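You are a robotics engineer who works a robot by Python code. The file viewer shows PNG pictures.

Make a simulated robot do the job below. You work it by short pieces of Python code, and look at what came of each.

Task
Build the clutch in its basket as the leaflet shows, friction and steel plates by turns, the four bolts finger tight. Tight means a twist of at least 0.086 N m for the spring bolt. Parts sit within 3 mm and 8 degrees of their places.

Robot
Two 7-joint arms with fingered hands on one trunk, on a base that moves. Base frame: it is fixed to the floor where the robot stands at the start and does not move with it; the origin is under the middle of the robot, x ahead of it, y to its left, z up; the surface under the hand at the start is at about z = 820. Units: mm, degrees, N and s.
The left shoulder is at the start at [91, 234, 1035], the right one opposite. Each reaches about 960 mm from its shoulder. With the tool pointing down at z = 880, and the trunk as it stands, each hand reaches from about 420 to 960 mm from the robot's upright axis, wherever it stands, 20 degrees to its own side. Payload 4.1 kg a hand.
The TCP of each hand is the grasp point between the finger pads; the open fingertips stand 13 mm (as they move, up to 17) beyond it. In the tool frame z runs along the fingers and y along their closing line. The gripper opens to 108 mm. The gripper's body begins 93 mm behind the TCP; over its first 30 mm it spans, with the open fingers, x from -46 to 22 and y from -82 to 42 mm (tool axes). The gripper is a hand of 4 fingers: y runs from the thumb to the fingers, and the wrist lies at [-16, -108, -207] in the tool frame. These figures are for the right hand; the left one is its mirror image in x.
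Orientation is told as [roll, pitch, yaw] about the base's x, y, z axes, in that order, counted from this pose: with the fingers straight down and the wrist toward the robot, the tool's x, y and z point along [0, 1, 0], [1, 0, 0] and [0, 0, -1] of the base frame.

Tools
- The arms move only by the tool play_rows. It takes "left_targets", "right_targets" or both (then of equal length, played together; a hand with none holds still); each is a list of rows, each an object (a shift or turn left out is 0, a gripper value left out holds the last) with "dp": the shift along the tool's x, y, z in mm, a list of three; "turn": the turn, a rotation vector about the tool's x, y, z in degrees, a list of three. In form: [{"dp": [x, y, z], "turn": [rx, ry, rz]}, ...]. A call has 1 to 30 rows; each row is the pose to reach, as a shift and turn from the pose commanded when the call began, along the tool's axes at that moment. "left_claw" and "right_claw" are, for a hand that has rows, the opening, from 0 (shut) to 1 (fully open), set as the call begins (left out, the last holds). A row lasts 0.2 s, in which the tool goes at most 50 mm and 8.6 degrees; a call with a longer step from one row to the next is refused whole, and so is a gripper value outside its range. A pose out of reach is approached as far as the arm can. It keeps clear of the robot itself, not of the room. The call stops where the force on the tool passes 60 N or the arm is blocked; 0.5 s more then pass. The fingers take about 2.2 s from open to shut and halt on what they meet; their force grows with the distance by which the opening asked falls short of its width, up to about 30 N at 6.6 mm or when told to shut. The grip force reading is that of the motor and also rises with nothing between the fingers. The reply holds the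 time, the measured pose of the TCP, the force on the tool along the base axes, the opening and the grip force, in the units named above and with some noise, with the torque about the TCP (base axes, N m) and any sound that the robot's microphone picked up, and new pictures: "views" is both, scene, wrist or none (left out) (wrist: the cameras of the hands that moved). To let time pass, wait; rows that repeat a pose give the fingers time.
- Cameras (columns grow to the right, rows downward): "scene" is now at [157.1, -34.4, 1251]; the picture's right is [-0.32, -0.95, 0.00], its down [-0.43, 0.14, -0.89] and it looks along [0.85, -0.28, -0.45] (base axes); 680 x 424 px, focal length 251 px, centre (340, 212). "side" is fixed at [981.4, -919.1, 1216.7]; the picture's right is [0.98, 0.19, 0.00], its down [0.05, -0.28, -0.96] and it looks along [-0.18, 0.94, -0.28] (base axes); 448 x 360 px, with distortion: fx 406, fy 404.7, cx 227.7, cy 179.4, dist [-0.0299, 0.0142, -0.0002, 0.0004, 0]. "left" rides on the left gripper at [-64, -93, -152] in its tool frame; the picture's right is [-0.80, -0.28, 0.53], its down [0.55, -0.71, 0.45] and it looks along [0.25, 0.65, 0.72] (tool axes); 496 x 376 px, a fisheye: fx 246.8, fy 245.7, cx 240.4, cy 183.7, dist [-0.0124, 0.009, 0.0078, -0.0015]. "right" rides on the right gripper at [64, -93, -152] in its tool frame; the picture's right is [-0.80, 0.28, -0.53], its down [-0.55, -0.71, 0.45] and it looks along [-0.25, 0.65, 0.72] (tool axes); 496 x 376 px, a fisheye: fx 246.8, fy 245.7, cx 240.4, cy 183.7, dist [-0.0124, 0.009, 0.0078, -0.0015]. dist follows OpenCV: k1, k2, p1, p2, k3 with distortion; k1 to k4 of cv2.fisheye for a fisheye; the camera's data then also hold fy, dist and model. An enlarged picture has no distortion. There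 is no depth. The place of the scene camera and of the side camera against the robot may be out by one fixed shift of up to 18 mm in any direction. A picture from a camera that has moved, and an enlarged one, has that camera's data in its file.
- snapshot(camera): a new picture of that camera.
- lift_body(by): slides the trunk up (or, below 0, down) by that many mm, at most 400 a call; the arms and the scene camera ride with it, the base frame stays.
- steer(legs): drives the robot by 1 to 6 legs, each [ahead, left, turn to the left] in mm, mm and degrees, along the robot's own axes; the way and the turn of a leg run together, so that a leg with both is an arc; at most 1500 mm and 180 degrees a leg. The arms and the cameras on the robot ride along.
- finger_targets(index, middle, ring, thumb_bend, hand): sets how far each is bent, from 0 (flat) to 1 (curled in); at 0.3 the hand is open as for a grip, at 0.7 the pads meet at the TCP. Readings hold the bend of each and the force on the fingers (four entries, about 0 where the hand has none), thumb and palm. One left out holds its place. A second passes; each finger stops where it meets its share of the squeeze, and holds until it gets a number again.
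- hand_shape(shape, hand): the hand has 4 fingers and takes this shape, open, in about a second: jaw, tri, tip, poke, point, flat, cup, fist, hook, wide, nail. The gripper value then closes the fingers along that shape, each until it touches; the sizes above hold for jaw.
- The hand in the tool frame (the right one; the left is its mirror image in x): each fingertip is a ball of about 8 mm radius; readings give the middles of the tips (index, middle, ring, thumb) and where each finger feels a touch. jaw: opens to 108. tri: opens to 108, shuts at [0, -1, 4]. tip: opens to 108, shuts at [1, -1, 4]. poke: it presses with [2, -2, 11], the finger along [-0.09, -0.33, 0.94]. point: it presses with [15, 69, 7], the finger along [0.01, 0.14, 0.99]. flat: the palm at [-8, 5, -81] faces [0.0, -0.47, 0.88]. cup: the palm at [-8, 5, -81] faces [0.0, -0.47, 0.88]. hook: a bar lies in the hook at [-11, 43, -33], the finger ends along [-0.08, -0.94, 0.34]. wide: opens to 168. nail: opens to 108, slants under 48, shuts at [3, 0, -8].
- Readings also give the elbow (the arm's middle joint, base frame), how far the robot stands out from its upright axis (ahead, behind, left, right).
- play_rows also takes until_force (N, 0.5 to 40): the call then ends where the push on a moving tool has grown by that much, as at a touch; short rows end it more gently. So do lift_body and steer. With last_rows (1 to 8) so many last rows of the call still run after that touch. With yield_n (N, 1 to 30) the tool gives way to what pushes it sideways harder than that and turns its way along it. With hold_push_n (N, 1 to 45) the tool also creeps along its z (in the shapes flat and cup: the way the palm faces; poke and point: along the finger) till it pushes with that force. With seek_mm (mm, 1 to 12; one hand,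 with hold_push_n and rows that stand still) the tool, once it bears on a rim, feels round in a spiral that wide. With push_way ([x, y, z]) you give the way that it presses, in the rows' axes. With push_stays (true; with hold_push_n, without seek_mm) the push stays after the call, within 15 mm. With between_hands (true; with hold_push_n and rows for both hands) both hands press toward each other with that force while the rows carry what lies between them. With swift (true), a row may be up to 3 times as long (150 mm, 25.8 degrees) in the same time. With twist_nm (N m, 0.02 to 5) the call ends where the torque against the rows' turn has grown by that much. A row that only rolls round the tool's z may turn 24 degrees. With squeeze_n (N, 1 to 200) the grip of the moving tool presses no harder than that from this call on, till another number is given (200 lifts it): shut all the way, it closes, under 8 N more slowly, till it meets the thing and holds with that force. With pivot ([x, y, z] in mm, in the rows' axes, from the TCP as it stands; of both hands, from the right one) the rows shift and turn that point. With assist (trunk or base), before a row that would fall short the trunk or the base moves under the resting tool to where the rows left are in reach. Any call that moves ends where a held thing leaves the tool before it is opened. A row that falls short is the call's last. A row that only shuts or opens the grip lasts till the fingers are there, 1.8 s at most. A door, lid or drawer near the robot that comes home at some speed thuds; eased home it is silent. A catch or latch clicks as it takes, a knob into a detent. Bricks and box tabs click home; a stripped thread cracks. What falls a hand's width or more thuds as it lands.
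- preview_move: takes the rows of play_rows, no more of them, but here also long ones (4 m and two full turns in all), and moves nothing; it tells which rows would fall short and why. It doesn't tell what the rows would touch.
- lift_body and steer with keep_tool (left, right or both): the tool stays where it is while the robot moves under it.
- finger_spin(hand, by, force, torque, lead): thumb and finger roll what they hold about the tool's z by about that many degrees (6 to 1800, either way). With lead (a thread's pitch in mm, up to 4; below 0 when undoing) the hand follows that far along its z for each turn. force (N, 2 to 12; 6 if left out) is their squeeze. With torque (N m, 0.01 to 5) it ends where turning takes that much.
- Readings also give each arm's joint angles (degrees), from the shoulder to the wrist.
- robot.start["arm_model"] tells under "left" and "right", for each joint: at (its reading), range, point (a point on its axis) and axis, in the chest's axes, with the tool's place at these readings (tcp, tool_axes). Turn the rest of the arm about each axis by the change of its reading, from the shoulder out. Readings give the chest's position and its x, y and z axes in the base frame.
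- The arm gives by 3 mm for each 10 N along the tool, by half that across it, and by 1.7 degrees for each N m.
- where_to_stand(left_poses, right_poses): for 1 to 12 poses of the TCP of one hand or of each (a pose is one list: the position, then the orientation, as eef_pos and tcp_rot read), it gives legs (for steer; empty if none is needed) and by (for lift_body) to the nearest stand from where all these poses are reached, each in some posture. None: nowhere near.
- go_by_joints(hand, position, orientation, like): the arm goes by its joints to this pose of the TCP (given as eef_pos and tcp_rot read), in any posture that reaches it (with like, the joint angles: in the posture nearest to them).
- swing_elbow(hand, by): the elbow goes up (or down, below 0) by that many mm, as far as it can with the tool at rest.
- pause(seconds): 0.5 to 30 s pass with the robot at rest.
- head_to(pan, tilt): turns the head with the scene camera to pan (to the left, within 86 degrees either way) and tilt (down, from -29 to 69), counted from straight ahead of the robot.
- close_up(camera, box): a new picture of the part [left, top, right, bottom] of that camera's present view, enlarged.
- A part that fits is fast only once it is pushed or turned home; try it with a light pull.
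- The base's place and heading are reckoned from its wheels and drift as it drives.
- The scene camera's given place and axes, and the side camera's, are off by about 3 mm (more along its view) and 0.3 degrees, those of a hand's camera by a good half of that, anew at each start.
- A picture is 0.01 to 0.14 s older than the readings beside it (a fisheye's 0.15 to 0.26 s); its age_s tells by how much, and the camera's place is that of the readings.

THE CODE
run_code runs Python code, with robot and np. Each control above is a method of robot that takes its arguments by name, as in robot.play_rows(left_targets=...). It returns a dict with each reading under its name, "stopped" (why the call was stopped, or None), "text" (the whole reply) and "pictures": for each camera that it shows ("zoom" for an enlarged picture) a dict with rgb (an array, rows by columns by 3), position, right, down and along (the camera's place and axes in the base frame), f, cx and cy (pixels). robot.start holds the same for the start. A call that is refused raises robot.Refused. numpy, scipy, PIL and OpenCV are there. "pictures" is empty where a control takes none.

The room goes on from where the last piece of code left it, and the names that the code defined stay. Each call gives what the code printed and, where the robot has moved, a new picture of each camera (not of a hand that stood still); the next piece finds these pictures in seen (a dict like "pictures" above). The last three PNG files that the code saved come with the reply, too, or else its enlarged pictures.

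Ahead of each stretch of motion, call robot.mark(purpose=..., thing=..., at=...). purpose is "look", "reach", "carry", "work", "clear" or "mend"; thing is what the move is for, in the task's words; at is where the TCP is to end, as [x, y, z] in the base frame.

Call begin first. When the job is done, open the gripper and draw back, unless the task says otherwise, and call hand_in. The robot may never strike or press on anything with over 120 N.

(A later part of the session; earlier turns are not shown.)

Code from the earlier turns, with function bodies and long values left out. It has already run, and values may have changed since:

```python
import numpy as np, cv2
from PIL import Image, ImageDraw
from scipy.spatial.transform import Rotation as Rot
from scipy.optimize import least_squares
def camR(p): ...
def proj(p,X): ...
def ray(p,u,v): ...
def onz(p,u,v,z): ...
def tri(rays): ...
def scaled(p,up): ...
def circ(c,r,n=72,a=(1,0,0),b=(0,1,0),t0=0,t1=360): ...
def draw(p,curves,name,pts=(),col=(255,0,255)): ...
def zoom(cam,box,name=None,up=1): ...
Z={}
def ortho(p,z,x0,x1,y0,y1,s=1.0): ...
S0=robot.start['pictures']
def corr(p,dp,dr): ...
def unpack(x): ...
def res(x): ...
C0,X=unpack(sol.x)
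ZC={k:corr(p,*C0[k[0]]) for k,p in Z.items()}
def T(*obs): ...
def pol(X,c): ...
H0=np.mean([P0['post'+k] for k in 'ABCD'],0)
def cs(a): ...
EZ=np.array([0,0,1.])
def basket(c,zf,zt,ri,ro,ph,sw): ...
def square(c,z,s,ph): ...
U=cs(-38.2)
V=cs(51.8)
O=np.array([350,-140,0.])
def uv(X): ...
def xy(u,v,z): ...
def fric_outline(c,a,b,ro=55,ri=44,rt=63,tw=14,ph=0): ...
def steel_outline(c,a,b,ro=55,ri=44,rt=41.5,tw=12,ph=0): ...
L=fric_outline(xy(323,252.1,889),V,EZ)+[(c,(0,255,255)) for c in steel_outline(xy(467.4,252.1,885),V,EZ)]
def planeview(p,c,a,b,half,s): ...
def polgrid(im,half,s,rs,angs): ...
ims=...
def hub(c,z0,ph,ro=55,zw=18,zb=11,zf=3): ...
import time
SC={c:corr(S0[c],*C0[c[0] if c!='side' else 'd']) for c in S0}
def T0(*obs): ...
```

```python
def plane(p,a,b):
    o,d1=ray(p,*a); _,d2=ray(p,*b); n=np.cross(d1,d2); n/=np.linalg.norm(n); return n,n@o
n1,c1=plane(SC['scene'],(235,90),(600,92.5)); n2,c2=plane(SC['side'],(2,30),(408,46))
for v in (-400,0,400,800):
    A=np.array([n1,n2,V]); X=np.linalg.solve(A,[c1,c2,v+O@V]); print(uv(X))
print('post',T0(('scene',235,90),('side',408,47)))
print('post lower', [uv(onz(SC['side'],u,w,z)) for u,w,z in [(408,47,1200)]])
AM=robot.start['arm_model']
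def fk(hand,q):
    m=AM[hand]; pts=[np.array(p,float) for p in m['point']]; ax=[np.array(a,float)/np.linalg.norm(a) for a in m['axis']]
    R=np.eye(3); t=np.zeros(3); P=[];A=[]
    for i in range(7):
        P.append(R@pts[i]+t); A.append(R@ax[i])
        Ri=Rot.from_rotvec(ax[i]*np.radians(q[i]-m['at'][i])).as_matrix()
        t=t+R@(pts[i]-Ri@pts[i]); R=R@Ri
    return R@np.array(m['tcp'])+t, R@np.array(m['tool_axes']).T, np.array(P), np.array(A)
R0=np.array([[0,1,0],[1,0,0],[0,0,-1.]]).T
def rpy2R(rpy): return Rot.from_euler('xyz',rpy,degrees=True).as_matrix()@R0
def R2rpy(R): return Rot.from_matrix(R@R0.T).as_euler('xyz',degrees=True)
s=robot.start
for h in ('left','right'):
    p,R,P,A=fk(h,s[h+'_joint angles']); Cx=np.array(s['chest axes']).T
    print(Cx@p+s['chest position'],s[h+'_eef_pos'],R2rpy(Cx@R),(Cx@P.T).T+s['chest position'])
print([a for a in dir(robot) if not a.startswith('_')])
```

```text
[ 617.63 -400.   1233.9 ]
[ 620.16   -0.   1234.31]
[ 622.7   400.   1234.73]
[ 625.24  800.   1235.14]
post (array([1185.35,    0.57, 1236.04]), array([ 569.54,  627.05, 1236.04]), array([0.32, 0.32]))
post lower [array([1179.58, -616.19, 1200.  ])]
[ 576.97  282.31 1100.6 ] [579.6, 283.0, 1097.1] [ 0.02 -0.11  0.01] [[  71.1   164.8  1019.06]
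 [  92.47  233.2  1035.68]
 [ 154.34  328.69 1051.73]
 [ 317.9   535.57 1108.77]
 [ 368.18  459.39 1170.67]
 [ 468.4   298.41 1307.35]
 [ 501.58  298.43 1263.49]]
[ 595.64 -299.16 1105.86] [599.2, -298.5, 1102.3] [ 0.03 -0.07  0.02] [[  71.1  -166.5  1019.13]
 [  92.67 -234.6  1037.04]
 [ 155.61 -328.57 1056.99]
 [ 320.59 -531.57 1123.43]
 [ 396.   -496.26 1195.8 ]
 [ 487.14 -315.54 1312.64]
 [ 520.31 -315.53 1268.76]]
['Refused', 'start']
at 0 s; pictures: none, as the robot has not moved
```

```python
LIM=np.array(AM['right']['range'])
def tool(yaw,pitch=0,roll=0):
    # yaw: heading of tool y in base frame when z is down
    return rpy2R([roll,pitch,yaw])
def Rzy(z,y):
    z=np.array(z,float); z/=np.linalg.norm(z); y=np.array(y,float); y=y-z*(y@z); y/=np.linalg.norm(y)
    return np.array([np.cross(y,z),y,z]).T
def Rplace(head,tilt):
    h=cs(head); t=np.radians(tilt)
    return Rzy(h*np.cos(t)-EZ*np.sin(t),-EZ)
def ik(hand,p,R,q0,qref=None,it=60,k=0.15):
    q=np.array(q0,float); L=np.array(AM[hand]['range'])
    for i in range(it):
        pp,RR,P,A=fk(hand,q)
        e=np.r_[p-pp,200*Rot.from_matrix(R@RR.T).as_rotvec()]
        J=np.vstack([np.cross(A,pp-P).T,200*A.T])
        Ji=J.T@np.linalg.inv(J@J.T+25*np.eye(6))
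        dq=np.degrees(Ji@e)
        if qref is not None and i<it-10:
            g=np.array([1,1,1,.3,.3,.3,.1])*(qref-q)
            m=25; g+=3*(np.maximum(0,L[:,0]+m-q)-np.maximum(0,q-(L[:,1]-m)))
            dq+=(np.eye(7)-np.linalg.pinv(J)@J)@g*k
        n=np.abs(dq).max()
        if n>20: dq*=20/n
        q=np.clip(q+dq,L[:,0],L[:,1])
        if qref is None and np.linalg.norm(e)<.05: break
    pp,RR,P,A=fk(hand,q)
    err=np.linalg.norm(np.r_[p-pp,200*Rot.from_matrix(R@RR.T).as_rotvec()])
    return q,err
QS=np.array(robot.start['right_joint angles'])
def chest_of(ur,vr,hd,z=1018.8):
    Rc=Rot.from_euler('z',hd-38.2,degrees=True).as_matrix(); return xy(ur,vr,z)+Rc@[5,-1,0],Rc
def solve(stand,p,R,seeds=None):
    c,Rc=chest_of(*stand); out=[]
    for s7 in (-140,-20,100):
        q0=np.array([60,45,-35,80,-90,70,s7.__float__()])
        q,e=ik('right',Rc.T@(p-c),Rc.T@R,q0,qref=np.array([70,60,-34,80,-95,80,0]),it=40)
        if e<2:
            P=fk('right',q)[2]; out.append((min((q-LIM[:,0]).min(),(LIM[:,1]-q).min()),q,uv(Rc@P[3]+c)))
    return max(out,key=lambda a:a[0]) if out else None
a=-38.2
KP={'bask90':(xy(384,479,880),tool(a+91)),'bask90hi':(xy(384,479,980),tool(a+91)),'bask135':(xy(404,499,920),tool(a+135)),
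'hub90':(xy(385,86,870),tool(a+94)),'b4':(xy(63,88,850),tool(a+90)),'sprN':(xy(96,41,850),tool(a+90)),'sprL':(xy(60,310,850),tool(a+90)),
'F1top+U':(xy(324,252,940),tool(a)),'S3top+U':(xy(468,245,935),tool(a)),'F1top-U':(xy(324,252,940),tool(a+180)),
'F1side+U':(xy(324,193,889),Rzy(V,U)),'F1side-U':(xy(324,193,889),Rzy(V,-U)),'F1tab+U':(xy(324,222,940),Rzy(V*.5-EZ*.866,U)),
'place61':(xy(360,435,899),Rplace(a+61,15)),'place91':(xy(384,425,899),Rplace(a+91,15))}
t0=time.time()
for st in [(-362,-105,68),(-330,-130,60),(-250,-250,70),(-100,-330,75),(50,-330,85),(150,-330,95)]:
    print(st)
    for k,(p,R) in KP.items():
        o=solve(st,p,R); print('  ',k, None if o is None else (round(o[0]),o[1].round().astype(int).tolist(),o[2].round().astype(int).tolist()))
print(time.time()-t0)
```

```text
(-362, -105, 68)
   bask90 (19, [73, 52, -34, 21, -96, 71, 135], [209, 108, 1029])
   bask90hi None
   bask135 None
   hub90 (20, [1, 68, 37, 82, -94, 95, 139], [234, -235, 893])
   b4 None
   sprN None
   sprL (25, [54, 76, -40, 119, -107, 69, -147], [272, -64, 1018])
   F1top+U (11, [70, 86, -51, 95, -118, 104, -94], [269, -89, 1102])
   S3top+U (22, [63, 84, -43, 71, -124, 93, -116], [272, -86, 1079])
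   F1top-U None
   F1side+U (24, [-15, 37, 36, 120, -140, 31, -85], [84, -285, 728])
   F1side-U (34, [-1, 55, 20, 78, -39, 81, 9], [194, -228, 811])
   F1tab+U (31, [53, 108, -47, 113, -112, 66, -70], [238, -225, 1149])
   place61 (47, [55, 71, -38, 80, -113, 68, 26], [267, -36, 1005])
   place91 (50, [49, 72, -33, 64, -86, 65, -27], [269, -56, 990])
(-330, -130, 60)
   bask90 None
   bask90hi None
   bask135 None
   hub90 (37, [29, 101, -38, 89, -53, 52, 135], [267, -322, 1095])
   b4 (0, [48, 95, -38, 144, -101, 57, -140], [283, -280, 1090])
   sprN (0, [50, 115, -54, 144, -93, 37, -155], [225, -359, 1169])
   sprL (26, [64, 57, -45, 112, -112, 75, -146], [282, -50, 988])
   F1top+U (8, [81, 69, -59, 89, -120, 107, -91], [289, -85, 1101])
   S3top+U (19, [74, 68, -48, 67, -129, 96, -114], [294, -90, 1072])
   F1top-U None
   F1side+U (21, [-4, 44, -5, 123, -20, -37, 151], [147, -315, 742])
   F1side-U (46, [10, 59, -2, 83, -33, 69, 5], [237, -275, 830])
   F1tab+U (31, [59, 85, -39, 111, -122, 84, -71], [299, -215, 1072])
   place61 (43, [65, 55, -41, 74, -120, 72, 26], [276, -33, 988])
   place91 (47, [61, 57, -36, 59, -95, 68, -24], [283, -57, 977])
(-250, -250, 70)
   bask90 None
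   bask90hi None
   bask135 None
   hub90 (19, [41, 107, -53, 99, -59, 42, 153], [361, -346, 1129])
   b4 (3, [58, 73, -39, 141, -112, 82, -120], [378, -162, 1023])
   sprN None
   sprL (33, [68, 51, -48, 102, -119, 78, -139], [313, -22, 990])
   F1top+U (4, [85, 65, -64, 84, -119, 111, -83], [338, -72, 1111])
   S3top+U (14, [77, 68, -53, 67, -129, 101, -104], [355, -99, 1082])
   F1top-U (2, [77, 56, -52, 38, -66, 113, 77], [322, -30, 1052])
   F1side+U (19, [1, 37, -10, 125, -30, -51, 150], [226, -307, 711])
   F1side-U (52, [6, 53, 5, 92, -45, 57, 13], [310, -305, 796])
   F1tab+U (20, [66, 80, -44, 110, -126, 95, -60], [380, -183, 1072])
   place61 (38, [67, 52, -42, 68, -126, 74, 33], [319, -30, 994])
   place91 (49, [62, 57, -37, 59, -101, 66, -13], [341, -69, 982])
(-100, -330, 75)
   bask90 None
   bask90hi None
   bask135 None
   hub90 (7, [44, 97, -40, 114, -89, 52, -165], [530, -329, 1092])
   b4 (11, [78, 47, -57, 133, -119, 96, -98], [411, -19, 1036])
   sprN (2, [76, 54, -54, 142, -116, 96, -96], [444, -54, 1040])
   sprL (32, [76, 35, -53, 91, -126, 83, -130], [351, 24, 997])
   F1top+U (0, [94, 53, -73, 79, -112, 115, -68], [410, -34, 1132])
   S3top+U (6, [85, 62, -63, 73, -123, 109, -87], [462, -85, 1101])
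   F1top-U (12, [75, 52, -48, 51, -66, 103, 96], [436, -45, 1035])
   F1side+U None
   F1side-U (37, [8, 52, -6, 107, -56, 34, 24], [457, -324, 787])
   F1tab+U (8, [83, 66, -60, 110, -125, 107, -42], [475, -105, 1099])
   place61 (30, [73, 42, -45, 67, -134, 81, 46], [395, -8, 998])
   place91 (47, [66, 51, -40, 67, -112, 68, 7], [446, -62, 982])
(50, -330, 85)
   bask90 (4, [76, 48, -49, 53, -112, 67, -168], [505, 61, 1026])
   bask90hi (0, [84, 47, -46, 47, -111, 75, -172], [489, 69, 1079])
   bask135 None
   hub90 (9, [51, 100, -40, 135, -103, 62, -129], [667, -226, 1114])
   b4 (14, [93, 32, -69, 128, -116, 101, -74], [382, 111, 1093])
   sprN (6, [95, 34, -70, 138, -113, 103, -65], [390, 106, 1111])
   sprL (24, [80, 30, -56, 91, -130, 91, -115], [393, 111, 1009])
   F1top+U None
   S3top+U None
   F1top-U (22, [66, 58, -40, 78, -67, 93, 120], [573, 2, 1007])
   F1side+U None
   F1side-U (17, [4, 68, -15, 127, -95, 5, 71], [649, -263, 870])
   F1tab+U (0, [96, 61, -75, 117, -112, 115, -17], [534, 18, 1151])
   place61 (23, [73, 45, -48, 82, -135, 92, 65], [499, 64, 1001])
   place91 (40, [63, 57, -41, 88, -119, 75, 32], [573, -1, 985])
(150, -330, 95)
   bask90 (20, [70, 56, -46, 69, -118, 73, -152], [587, 103, 1019])
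   bask90hi (16, [79, 56, -44, 64, -115, 81, -156], [573, 111, 1070])
   bask135 (31, [73, 50, -35, 41, -94, 78, 141], [550, 124, 1022])
   hub90 None
   b4 (12, [98, 26, -73, 121, -113, 103, -63], [353, 160, 1113])
   sprN (11, [101, 27, -75, 130, -109, 104, -53], [347, 155, 1135])
   sprL (21, [83, 30, -59, 90, -129, 94, -105], [406, 165, 1025])
   F1top+U None
   S3top+U None
   F1top-U (29, [60, 64, -35, 90, -69, 86, 134], [643, 57, 1001])
   F1side+U (0, [116, 13, -135, 129, -112, 115, 94], [250, 122, 1174])
   F1side-U (4, [-4, 41, 6, 140, -127, 35, 91], [636, -212, 731])
   F1tab+U (0, [105, 58, -86, 118, -101, 115, 0], [538, 97, 1191])
   place61 (17, [74, 50, -53, 88, -132, 98, 78], [549, 125, 1020])
   place91 (34, [60, 63, -41, 98, -123, 81, 47], [636, 62, 993])
5.34504771232605
at 0 s; pictures: none, as the robot has not moved
```

```python
Z['d_hand']=zoom('side',[5,25,125,145],None,2.5); ZC['d_hand']=corr(Z['d_hand'],*C0['d']); ZC['s_hand']=corr(Z['s_hand'],*C0['s'])
Rt=rpy2R(s['right_tcp_rot']); pt=np.array(s['right_eef_pos'])
tips=[pt+Rt@np.array(t) for t in s['right_fingertips']]
draw(ZC['d_hand'],[],'a.png',pts=tips); draw(ZC['s_hand'],[],'b.png',pts=tips)
ims=[]
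for k,x in (('d_hand',-28),('d_hand',-7)):
    im=planeview(ZC[k],pt+Rt@np.array([x,0,-60.]),Rt[:,1],-Rt[:,2],100,4).copy()
    for i in range(0,801,80):
        cv2.line(im,(i,0),(i,800),(255,255,0),1); cv2.line(im,(0,i),(800,i),(255,255,0),1)
        cv2.putText(im,str(i//4-100),(i+2,12),0,.4,(255,0,0),1); cv2.putText(im,str(i//4-160),(2,i-2),0,.4,(255,0,0),1)
    ims.append(im)
Image.fromarray(np.hstack(ims)).save('c.png')
```

```text
at 0 s; pictures: a.png, b.png, c.png
```

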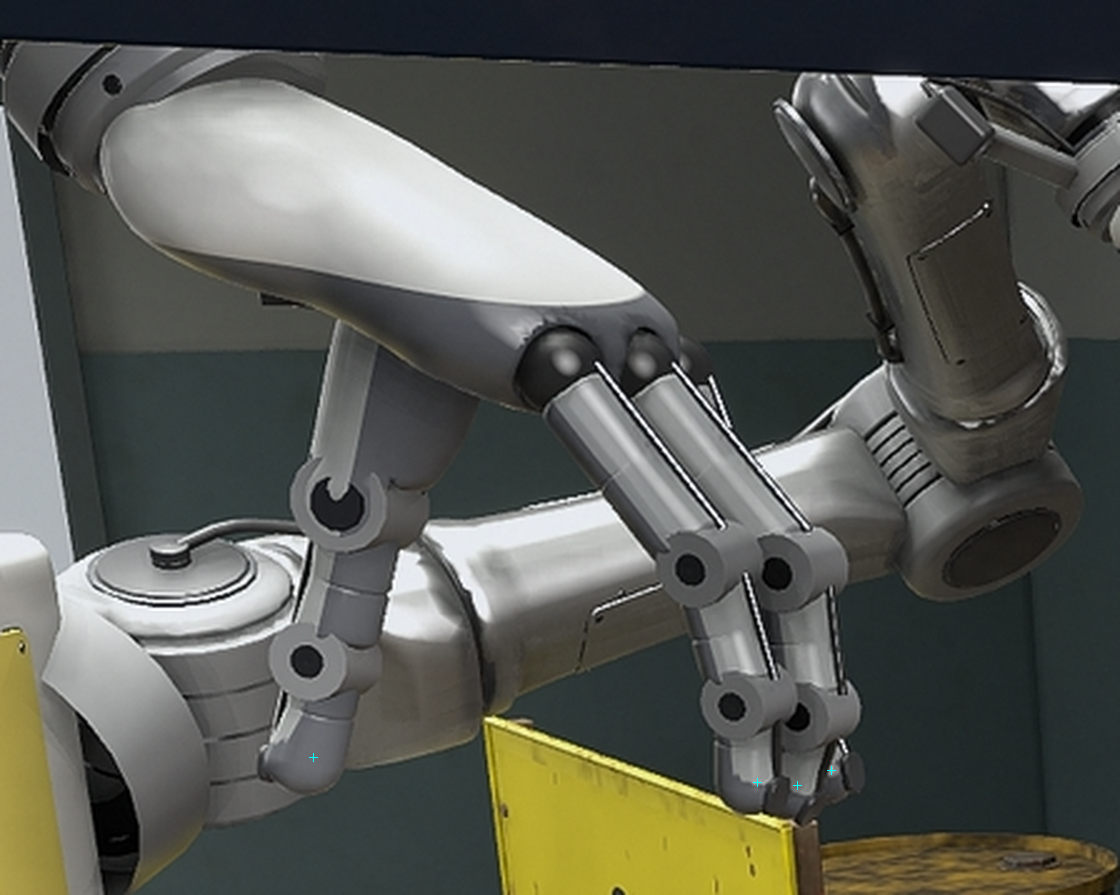

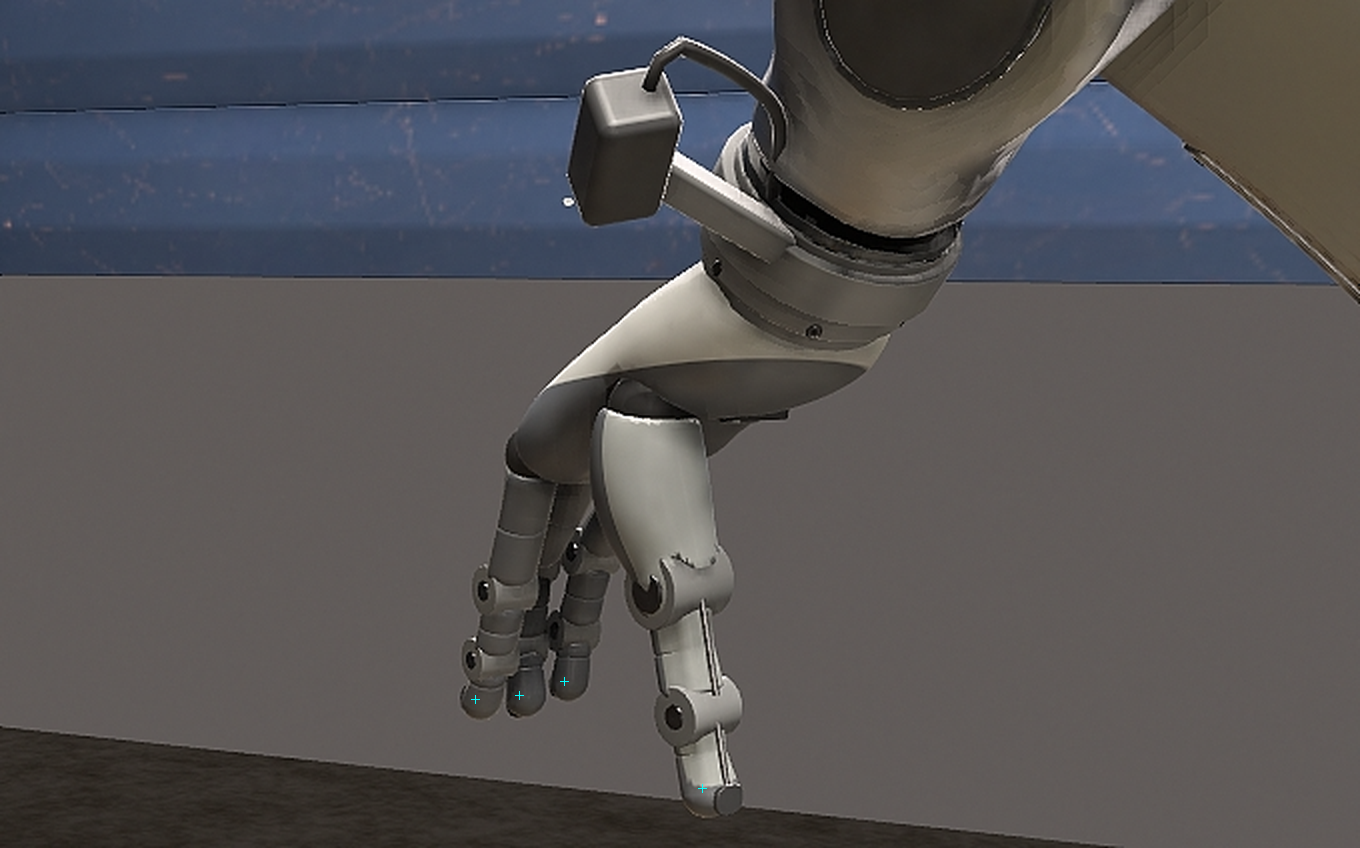

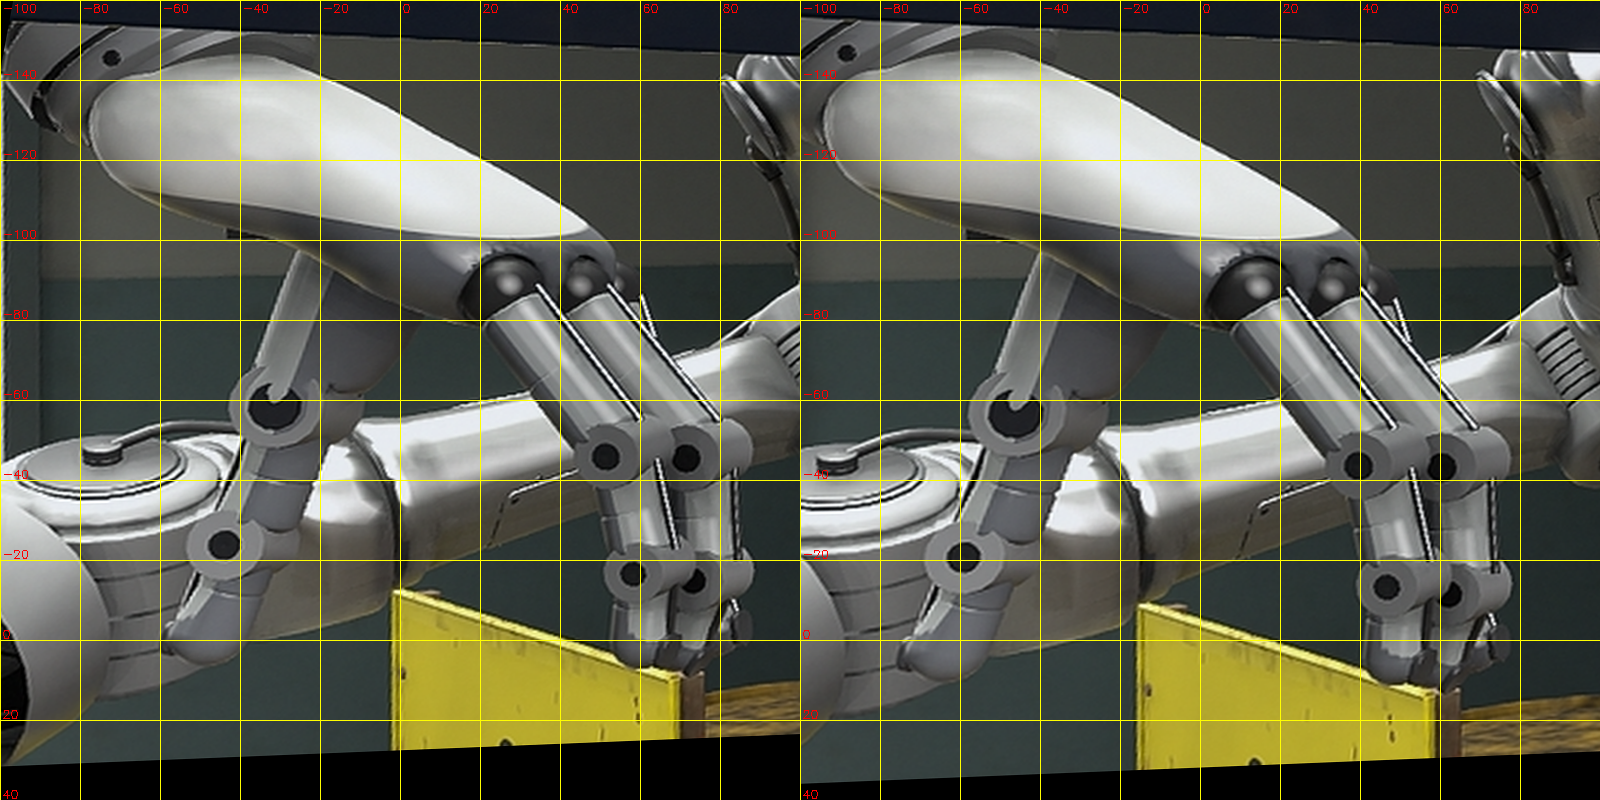

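```python
def Rrack(el,sgn=-1):
    e=np.radians(el); return Rzy(V*np.cos(e)-EZ*np.sin(e),sgn*U)
def prack(u,v,z,el,r=50):
    e=np.radians(el); return xy(u,v-r*np.cos(e),z+r*np.sin(e))
def solve1(stand,p,R,s7):
    c,Rc=chest_of(*stand)
    q0=np.array([65,55,-40,80,-105,75,float(s7)])
    q,e=ik('right',Rc.T@(p-c),Rc.T@R,q0,qref=np.array([70,55,-40,80,-100,80,0]),it=30)
    P=fk('right',q)[2]
    m=min((q-LIM[:,0]).min(),(LIM[:,1]-q).min())
    return (m if e<2 else -e),q,uv(Rc@P[3]+c)
KP={'bask88':(xy(384,479,870),tool(a+88),-140),'bask88hi':(xy(384,479,970),tool(a+88),-140),'boltFL':(xy(404,499,950),tool(a+80),-140),'boltNL':(xy(364,499,950),tool(a+80),-140),
'hub49':(xy(385,86,870),tool(a+49),-120),'hub49hi':(xy(385,86,970),tool(a+49),-120),'sleeve':(xy(286,84,840),tool(a+95),-120),'b4':(xy(63,88,850),tool(a+100),-100),'sprN':(xy(96,41,850),tool(a+100),-100),'sprL':(xy(60,310,850),tool(a+90),-100),
'F1_60':(prack(324,252,889,60),Rrack(60),100),'F1_30':(prack(324,252,889,30),Rrack(30),80),'S3_30':(prack(468,245,885,30),Rrack(30),80),'S3_60':(prack(468,245,885,60),Rrack(60),100),
'place61':(xy(360,435,899),Rplace(a+61,15),50),'place91':(xy(384,425,899),Rplace(a+91,15),30)}
out=[]
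t0=time.time()
for ur in (50,120,190,260):
  for vr in (-350,-410):
    for hd in (80,95,110):
      for z in (1019,1130):
        st=(ur,vr,hd,z); o={k:solve1(st,*v) for k,v in KP.items()}
        out.append((st,o))
print(time.time()-t0)
print(list(KP))
out.sort(key=lambda t:-sum(min(v[0],20) for v in t[1].values())-3*min(v[0] for v in t[1].values()))
for st,o in out[:14]: print(st,[int(v[0]) for v in o.values()])
for k,v in out[0][1].items(): print(k,v[1].round().astype(int),v[2].round())
```

```text
12.222396850585938
['bask88', 'bask88hi', 'boltFL', 'boltNL', 'hub49', 'hub49hi', 'sleeve', 'b4', 'sprN', 'sprL', 'F1_60', 'F1_30', 'S3_30', 'S3_60', 'place61', 'place91']
(260, -350, 80, 1130) [20, 19, 22, 21, 8, 7, 19, 19, 18, 12, 34, 21, 23, 40, 21, 26]
(260, -410, 95, 1130) [20, 18, 22, 23, 6, 4, 17, 20, 17, 23, 35, 20, 24, 41, 21, 28]
(190, -350, 80, 1130) [16, 15, 18, 21, 8, 7, 13, 20, 17, 23, 40, 21, 29, 44, 21, 29]
(190, -410, 95, 1130) [15, 13, 17, 20, 8, 5, 11, 20, 16, 24, 40, 21, 30, 44, 22, 32]
(260, -350, 80, 1019) [19, 13, 16, 10, 7, 5, 17, 20, 18, 16, 31, 19, 21, 41, 22, 33]
(120, -350, 80, 1130) [9, 8, 12, 16, 10, 8, 9, 20, 17, 24, 41, 24, 35, 49, 22, 33]
(190, -350, 80, 1019) [14, 10, 13, 15, 7, 5, 12, 19, 17, 26, 39, 19, 25, 45, 22, 36]
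(120, -410, 95, 1130) [8, 7, 10, 14, 11, 9, 9, 20, 15, 25, 42, 25, 37, 50, 23, 37]
(260, -350, 95, 1130) [33, 30, 34, 33, 5, 4, 8, 17, 14, 23, 25, 9, 14, 29, 22, 27]
(260, -410, 95, 1019) [18, 13, 16, 17, 4, 1, 16, 18, 16, 28, 33, 19, 22, 42, 22, 34]
(190, -350, 95, 1130) [27, 25, 30, 33, 4, 3, 2, 16, 13, 24, 28, 10, 21, 33, 22, 31]
(260, -410, 110, 1130) [30, 27, 32, 35, 4, 1, 6, 16, 13, 24, 29, 10, 19, 33, 23, 32]
(190, -410, 110, 1130) [24, 22, 26, 30, 3, 3, 1, 16, 12, 26, 30, 13, 23, 39, 25, 37]
(190, -410, 95, 1019) [13, 8, 12, 14, 5, 1, 11, 17, 15, 28, 41, 19, 28, 46, 22, 37]
bask88 [  80   16  -53   37 -129   60 -151] [ 554.   77. 1090.]
bask88hi [  87   18  -52   38 -125   67 -153] [ 558.   81. 1144.]
boltFL [  87   15  -50   28 -130   65 -150] [ 533.   84. 1143.]
boltNL [  90    9  -48   23 -133   65 -149] [ 496.   85. 1148.]
hub49 [  89   32  -84  122 -118  107  -43] [ 639.   61. 1169.]
hub49hi [  99   37  -78  122 -105  107  -47] [ 646.   45. 1250.]
sleeve [  74   27  -73  124 -138   96  -89] [ 636.   54. 1070.]
b4 [  85   -3  -73   93 -137   93  -91] [ 419.   69. 1086.]
sprN [  88   -1  -76  104 -134   96  -81] [ 432.   74. 1101.]
sprL [  87  -10  -62   46 -140   74 -116] [ 375.   56. 1088.]
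F1_60 [  61   37  -46  103 -107   63  137] [ 717.   -3. 1022.]
F1_30 [  45   38  -43  123 -143   53  138] [735. -68. 937.]
S3_30 [  35   59  -37  120 -118   35  118] [ 837. -172.  986.]
S3_60 [ 52  54 -41 103 -91  59 118] [ 810.  -90. 1032.]
place61 [  81   10  -61   54 -143   84   76] [ 518.   79. 1084.]
place91 [  69   25  -54   76 -138   73   48] [ 633.   47. 1042.]
at 0 s; pictures: none, as the robot has not moved
```

```python
def rowto(p0,R0_,p,R):
    return {'dp':[float(x) for x in R0_.T@(np.array(p)-p0)],'turn':[float(x) for x in np.degrees(Rot.from_matrix(R0_.T@R).as_rotvec())]}
pc=np.array(s['right_eef_pos']); Rc_=rpy2R(s['right_tcp_rot'])
def virt(stand,p,R):
    c,Rc=chest_of(*stand); return Rc.T@(p-c)+[5,-1,1018.8],Rc.T@R
def prev(stand,poses):
    rows=[rowto(pc,Rc_,*virt(stand,p,R)) for p,R in poses]
    return robot.preview_move(right_targets=rows)
st=(150,-370,92,1100)
r=prev(st,[(xy(132,89,900),tool(a+85)),(xy(132,89,835),tool(a+85)),(xy(250,200,980),tool(a+85)),(xy(384,400,980),tool(a+85)),(xy(384,479,860),tool(a+85))])
print(r)
r=prev(st,[(xy(385,86,980),tool(a+94)),(xy(385,86,850),tool(a+94)),(xy(385,86,980),tool(a+94)),(xy(384,479,980),tool(a+91)),(xy(384,479,870),tool(a+91))])
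print(r['text'])
print(robot.where_to_stand(right_poses=[list(map(float,np.r_[v[0],R2rpy(v[1])])) for k,v in KP.items() if k in('bask88','boltFL','sleeve','b4','sprN','sprL','F1_30','S3_30','place61')])['text'])
```

```text
{'stopped': None, 'text': 'every row is in reach\nright fingertips at the last pose, as now bent (base frame): [[901.0, -262.0, 776.0], [900.0, -281.0, 776.0], [897.0, -299.0, 780.0], [778.0, -264.0, 778.0]]', 'every row is in reach': '', 'right fingertips at the last pose, as now bent (base frame)': [[901.0, -262.0, 776.0], [900.0, -281.0, 776.0], [897.0, -299.0, 780.0], [778.0, -264.0, 778.0]], 'pictures': {}}
every row is in reach
right fingertips at the last pose, as now bent (base frame): [[900.0, -256.0, 786.0], [901.0, -275.0, 786.0], [901.0, -293.0, 790.0], [778.0, -270.0, 788.0]]
legs: [[225.0, 225.0, 0.0]]
by: 0.0
at 0 s; pictures: scene, side
```

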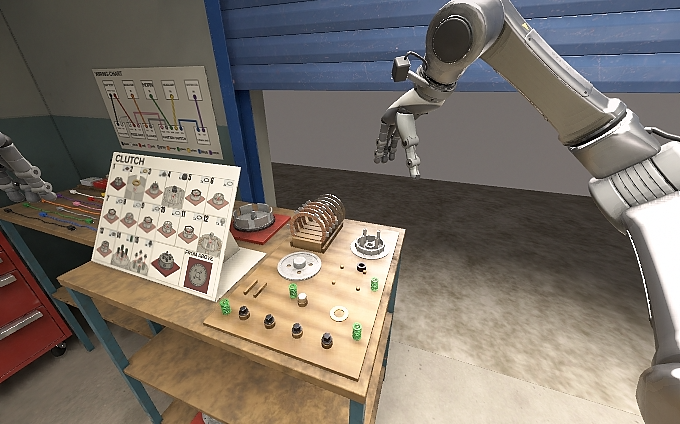

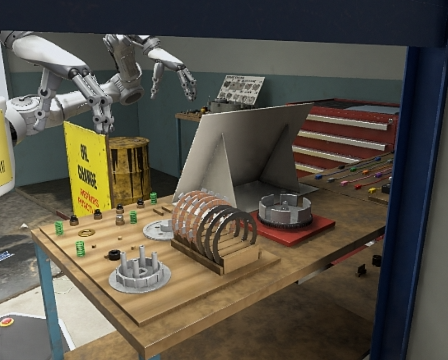

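```python
def ik_el(stand,p,R,s7,ze):
    c,Rc=chest_of(*stand); pl=Rc.T@(p-c); Rl=Rc.T@R
    def f(q):
        pp,RR,P,A=fk('right',q)
        return np.r_[pl-pp,200*Rot.from_matrix(Rl@RR.T).as_rotvec(),0.05*(P[3][2]+c[2]-ze)]
    q0,_=ik('right',pl,Rl,np.array([65,55,-40,80,-105,75,float(s7)]),it=10)
    so=least_squares(f,np.clip(q0,LIM[:,0]+1,LIM[:,1]-1),bounds=(LIM[:,0]-[0,0,0,0,0,20,30],LIM[:,1]+[0,0,0,0,0,20,30]),max_nfev=25)
    return so.x,np.linalg.norm(so.fun[:6]),uv(Rc@fk('right',so.x)[2][3]+c)
KP2={'bask88':(xy(384,479,870),tool(a+88),-140),'bask88hi':(xy(384,479,970),tool(a+88),-140),'boltFL':(xy(404,499,950),tool(a+80),-140),
'hub49':(xy(385,86,870),tool(a+49),-120),'hub94':(xy(385,86,850),tool(a+94),-120),'hub139':(xy(385,86,870),tool(a+139),-140),'sleeve':(xy(286,84,840),tool(a+110),-120),'b4':(xy(63,88,850),tool(a+110),-100),'sprL':(xy(60,310,850),tool(a+100),-100),
'F1_60':(prack(324,252,889,60),Rrack(60),100),'F1_30':(prack(324,252,889,30),Rrack(30),80),'S3_30':(prack(468,245,885,30),Rrack(30),80),
'place61':(xy(360,435,899),Rplace(a+61,15),50)}
for st in [(100,-400,100,1019),(150,-390,95,1019),(60,-390,105,1080)]:
    print(st)
    for k,v in KP2.items():
        print('  %-9s'%k,end='')
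        for ze in (1000,1090):
            q,e,el=ik_el(st,*v,ze); print(q.round().astype(int),round(e),el.round().astype(int),end=' | ')
        print()
```

```text
(100, -400, 100, 1019)
  bask88   [  66   55  -33   52 -124   72 -165] 0 [ 504   65 1000] | [  84   63  -81   51  -91   54 -160] 0 [ 510   59 1088] | 
  bask88hi [  70   46   -4   50 -147   89 -176] 0 [ 458   87 1009] | [  82   60  -54   46 -108   72 -166] 0 [ 497   66 1090] | 
  boltFL   [  71   43    2   46 -159   87 -173] 0 [ 441   93 1004] | [  84   58  -58   39 -110   70 -161] 0 [ 481   74 1090] | 
  hub49    [  40   78  -16  136 -116  121  -81] 0 [ 644  -69 1000] | [  59   90  -43  136 -110  106  -73] 0 [ 649  -85 1090] | 
  hub94    [ 119  111 -121  137 -112   56 -119] 0 [ 675 -197 1152] | [ 102  111 -103  137 -111   56 -119] 0 [ 674 -196 1153] | 
  hub139   [ 140  119 -147  122  -73   46 -201] 1 [ 688 -229 1108] | [ 140  119 -147  122  -73   46 -201] 0 [ 688 -228 1109] | 
  sleeve   [  34   81  -18  137 -111   79 -129] 0 [ 657  -92 1000] | [  56   92  -48  138 -111   65 -122] 0 [ 656  -99 1090] | 
  b4       [  73   44  -51  127 -123  100 -104] 0 [ 426   98 1000] | [  87   50  -69  126 -118   87  -95] 0 [ 430   95 1090] | 
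  sprL     [  74   42  -51   88 -128   85 -126] 0 [ 406  103 1000] | [  89   47  -75   86 -115   71 -117] 0 [ 408  101 1090] | 
  F1_60    [ 37  80 -17 104 -77  64 118] 0 [ 651  -81 1000] | [ 55  93 -49 106 -62  47 110] 0 [ 659 -104 1090] | 
  F1_30    [  8  86  -2 123 -97  31 118] 0 [ 689 -170 1000] | [ 19 100 -22 123 -95  16 123] 0 [ 684 -171 1090] | 
  S3_30    [-29  84  24 111 -53  29  63] 0 [ 708 -274 1000] | [-57  96  35 118 -10  14  24] 0 [ 703 -276 1089] | 
  place61  [  67   55  -43   79 -136   93   65] 0 [ 501   66 1000] | [  84   61  -75   77 -118   79   75] 0 [ 501   64 1090] | 
(150, -390, 95, 1019)
  bask88   [  71   45  -35   51 -128   73 -161] 0 [ 527   74 1000] | [  88   52  -82   49  -94   55 -154] 0 [ 534   69 1090] | 
  bask88hi [  74   34   -1   50 -157   90 -174] 0 [ 472   93 1003] | [  86   49  -53   45 -112   73 -161] 0 [ 521   75 1090] | 
  boltFL   [  76   35   -5   44 -158   86 -168] 0 [ 472   94 1015] | [  87   47  -56   38 -114   71 -157] 0 [ 505   81 1090] | 
  hub49    [  59   65  -35  135 -117  127  -72] 0 [ 650  -10 1000] | [  77   74  -59  135 -110  112  -63] 0 [ 658  -22 1090] | 
  hub94    [  39   79  -20  137 -114   88 -118] 0 [ 723 -113 1000] | [  60   90  -49  138 -112   74 -111] 0 [ 723 -122 1090] | 
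  hub139   [  26   83  -12  124  -86   66 -180] 0 [ 742 -158 1000] | [  44   97  -40  125  -79   50 -183] 0 [ 742 -173 1090] | 
  sleeve   [  57   69  -39  136 -116   86 -120] 0 [ 667  -28 1000] | [  76   76  -64  137 -115   72 -111] 0 [ 667  -33 1090] | 
  b4       [  78   31  -55  119 -126  101 -103] 0 [ 425  102 1000] | [  91   36  -70  118 -119   87  -94] 0 [ 428  100 1090] | 
  sprL     [  79   28  -52   79 -131   85 -126] 0 [ 407  104 1000] | [  93   34  -76   78 -115   71 -117] 0 [ 409  102 1090] | 
  F1_60    [ 53  71 -31 105 -83  64 127] 0 [ 681  -46 1000] | [ 72  82 -62 107 -71  47 122] 0 [ 693  -67 1090] | 
  F1_30    [  38   80  -27  126 -113   37  137] 0 [ 725 -117 1000] | [  63   90  -57  128 -121   26  152] 0 [ 721 -117 1090] | 
  S3_30    [ -4  87   2 116 -69  26  82] 0 [ 763 -243 1000] | [ -9 101  -8 122 -26   8  43] 0 [ 757 -245 1087] | 
  place61  [  73   43  -46   74 -139   95   67] 0 [ 513   79 1000] | [  88   49  -77   72 -119   81   78] 0 [ 514   77 1090] | 
(60, -390, 105, 1080)
  bask88   [  48   59  -15   59 -129   71 -168] 0 [ 487   59 1000] | [  63   72  -59   57 -102   55 -160] 0 [ 507   57 1090] | 
  bask88hi [  54   52    7   60 -147   89 -178] 0 [ 444   87 1005] | [  63   69  -35   56 -115   72 -166] 0 [ 496   65 1090] | 
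  boltFL   [  55   51    6   55 -152   85 -173] 0 [ 439   91 1009] | [  65   67  -38   51 -118   70 -161] 0 [ 484   74 1090] | 
  hub49    [   1   77   15  140 -127  115  -91] 0 [ 626 -129 1000] | [   0   91    6  139 -121  102  -80] 0 [ 635 -130 1090] | 
  hub94    [ 130  134 -139  136 -120   58 -136] 1 [ 643 -252 1105] | [ 133  136 -140  136 -120   60 -137] 0 [ 642 -255 1090] | 
  hub139   [ 148  145 -146  122  -90   67 -202] 15 [ 630 -253 1018] | [ 144  143 -145  122  -89   63 -202] 15 [ 635 -253 1038] | 
  sleeve   [  -7   77   12  139 -118   74 -140] 0 [ 635 -156 1000] | [  -7   91    5  139 -117   61 -131] 0 [ 640 -145 1090] | 
  b4       [  57   53  -46  137 -131  100 -105] 0 [ 427   94 1000] | [  73   59  -65  137 -127   89  -93] 0 [ 426  108 1090] | 
  sprL     [  59   50  -42   98 -134   85 -126] 0 [ 407  103 1000] | [  74   57  -66   97 -124   73 -115] 0 [ 413  114 1090] | 
  F1_60    [  6  76   9 106 -80  66 110] 0 [ 619 -110 1000] | [  2  91  -1 107 -66  49 104] 0 [ 634 -125 1090] | 
  F1_30    [-22  76  19 122 -90  28  96] 0 [ 647 -214 1000] | [-32  90  16 121 -77  11  90] 0 [ 654 -203 1090] | 
  S3_30    [-39  70  31 108 -52  36  50] 0 [ 650 -293 1000] | [-56  81  30 113 -18  22  21] 0 [ 660 -289 1090] | 
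  place61  [  48   61  -28   86 -142   92   63] 0 [ 491   56 1000] | [  64   71  -58   85 -127   79   74] 0 [ 501   62 1090] |
at 0 s; pictures: none, as the robot has not moved
```

```python
robot.mark(purpose='look',thing='floor at the right end of the bench',at=[599.0,-298.0,1102.0])
r=robot.head_to(pan=-75,tilt=48)
print(r['text'])
p=corr(r['pictures']['scene'],*C0['s'])
L=[circ(xy(u,v,0),320) for u,v in [(-170,-370),(150,-390)]]
draw(scaled(p,2),L,'a.png');
```

```text
t: 1.7
left_eef_pos: [579.9, 283.2, 1097.3]
left_tcp_rot: [0.0, 0.1, 0.0]
left_contact_force: [0.0, 0.7, 0.1]
left_moment: [0.01, -0.01, 0.03]
left_grip_width: 107.5
left_finger_force: 0.1
left_shape: jaw
left_bend: [0.3, 0.3, 0.3, 0.3]
left_finger forces: [0.1, 0.0, 0.1, 0.0, 0.0, 0.0]
left_fingertips: [[-9.6, 61.5, 4.4], [10.7, 61.6, 4.2], [28.3, 62.4, 0.2], [7.0, -60.9, 1.4]]
left_joint angles: [78.4, 73.8, -32.4, 121.0, 83.0, -102.5, 61.2]
left_elbow: [319.0, 535.9, 1108.6]
right_eef_pos: [599.5, -298.3, 1102.4]
right_tcp_rot: [0.1, 0.1, 0.0]
right_contact_force: [-0.1, 1.0, -0.6]
right_moment: [0.01, 0.0, 0.0]
right_grip_width: 107.5
right_finger_force: 0.2
right_shape: jaw
right_bend: [0.3, 0.3, 0.3, 0.3]
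right_finger forces: [0.1, 0.1, 0.0, 0.0, 0.1, 0.0]
right_fingertips: [[9.2, 61.4, 3.4], [-9.6, 62.4, 3.8], [-28.2, 62.7, 0.0], [-7.3, -60.5, 1.7]]
right_joint angles: [82.1, 73.6, -33.9, 93.4, -100.7, 99.8, -144.9]
right_elbow: [320.6, -531.8, 1121.5]
trunk travel left (down, up): [-525.0, 415.0]
robot x, y, heading: [0.1, 0.9, -0.1]
stands out: [681.0, 289.0, 614.0, 611.0]
chest position: [5.0, -1.0, 1018.8]
chest axes: [[1.0, 0.0, -0.0039], [0.0, 1.0, 0.0001], [0.0039, -0.0001, 1.0]]
head pan, tilt: [-75.0, 48.0]
at 2 s; pictures: scene, side, a.png
```

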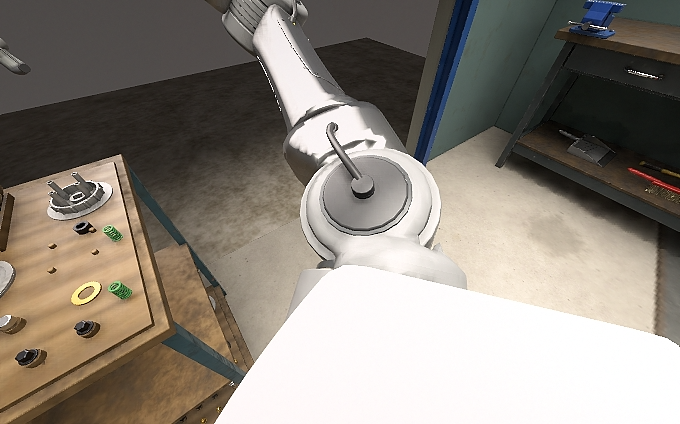

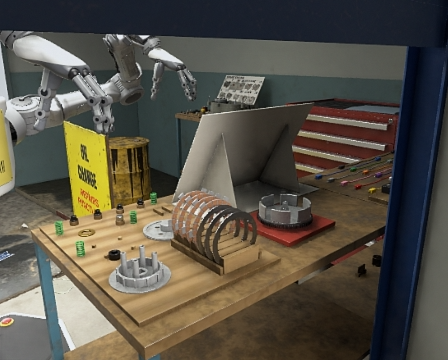

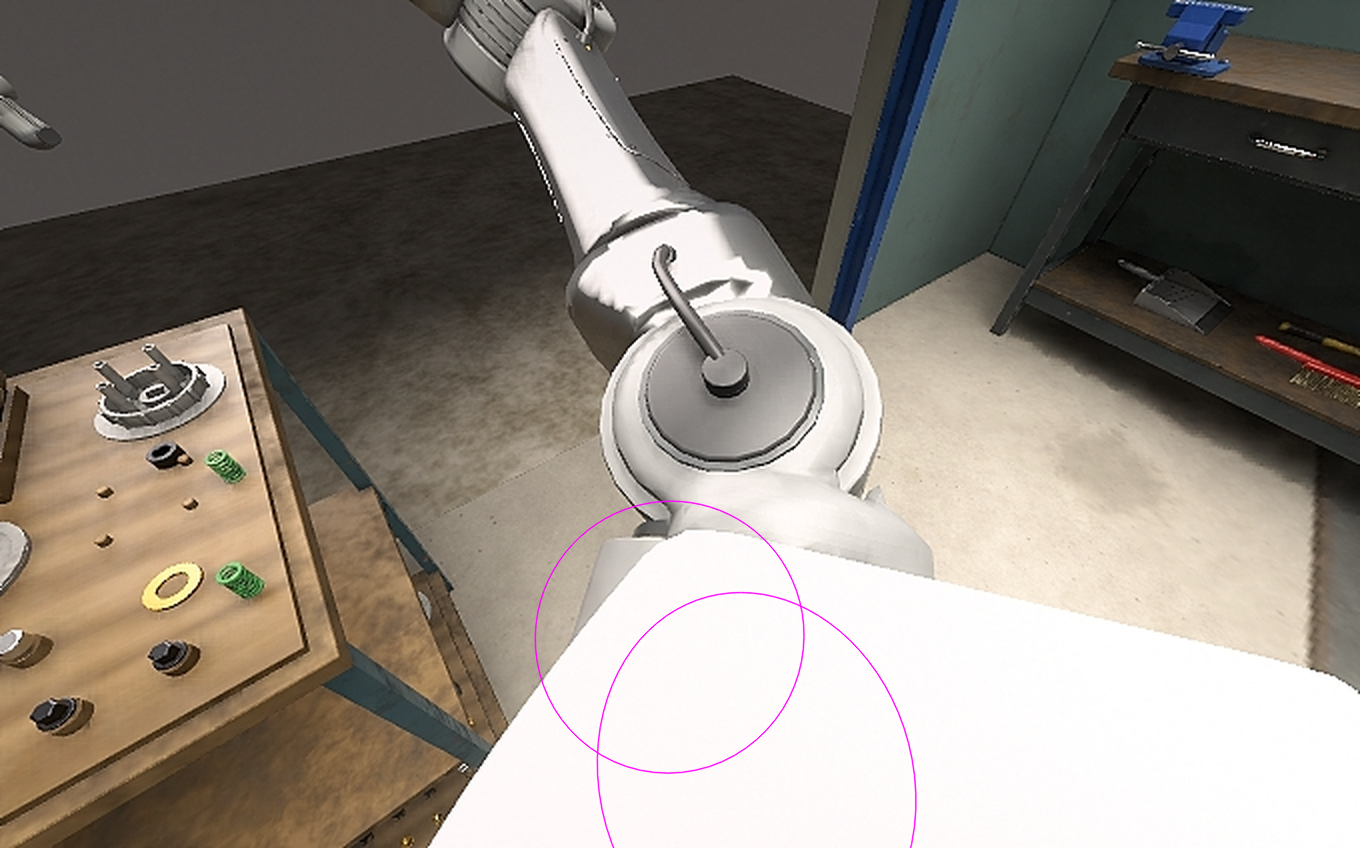

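```python
im=draw(scaled(SC['right'],2),L,None); Image.fromarray(im).save('a.png')
print('post2',uv(onz(p,422,164,0)),'bench leg',uv(onz(p,499,166,0)))
ST=(150,-385,95,1019)
def Rv(yaw): return tool(a+yaw)
seq=[(xy(132,89,950),Rv(100)),(xy(132,89,835),Rv(100)),(xy(160,120,980),Rv(95)),(xy(384,400,990),Rv(75)),(xy(384,479,930),Rv(72)),(xy(384,479,860),Rv(72)),(xy(384,479,990),Rv(75)),
(xy(385,86,990),Rv(94)),(xy(385,86,842),Rv(94)),(xy(385,86,985),Rv(94)),(xy(385,400,985),Rv(90)),(xy(384,479,930),Rv(91.5)),(xy(384,479,868),Rv(91.5)),(xy(384,479,980),Rv(91.5)),
(xy(286,84,980),Rv(110)),(xy(286,84,838),Rv(110)),(xy(286,84,980),Rv(110)),(xy(384,479,980),Rv(88)),(xy(384,479,876),Rv(88)),(xy(384,479,980),Rv(88))]
print(prev(ST,seq[:14])['text'][:600])
print(prev(ST,seq[:1]+seq[14:])['text'][:600])
```

```text
post2 [  649.38 -1595.64     0.  ] bench leg [  274.89 -2056.91     0.  ]
every row is in reach
right fingertips at the last pose, as now bent (base frame): [[900.0, -303.0, 977.0], [900.0, -322.0, 977.0], [899.0, -340.0, 981.0], [778.0, -312.0, 979.0]]
every row is in reach
right fingertips at the last pose, as now bent (base frame): [[901.0, -307.0, 977.0], [899.0, -326.0, 977.0], [897.0, -344.0, 981.0], [778.0, -308.0, 979.0]]
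at 2 s; pictures: scene, side, a.png
```

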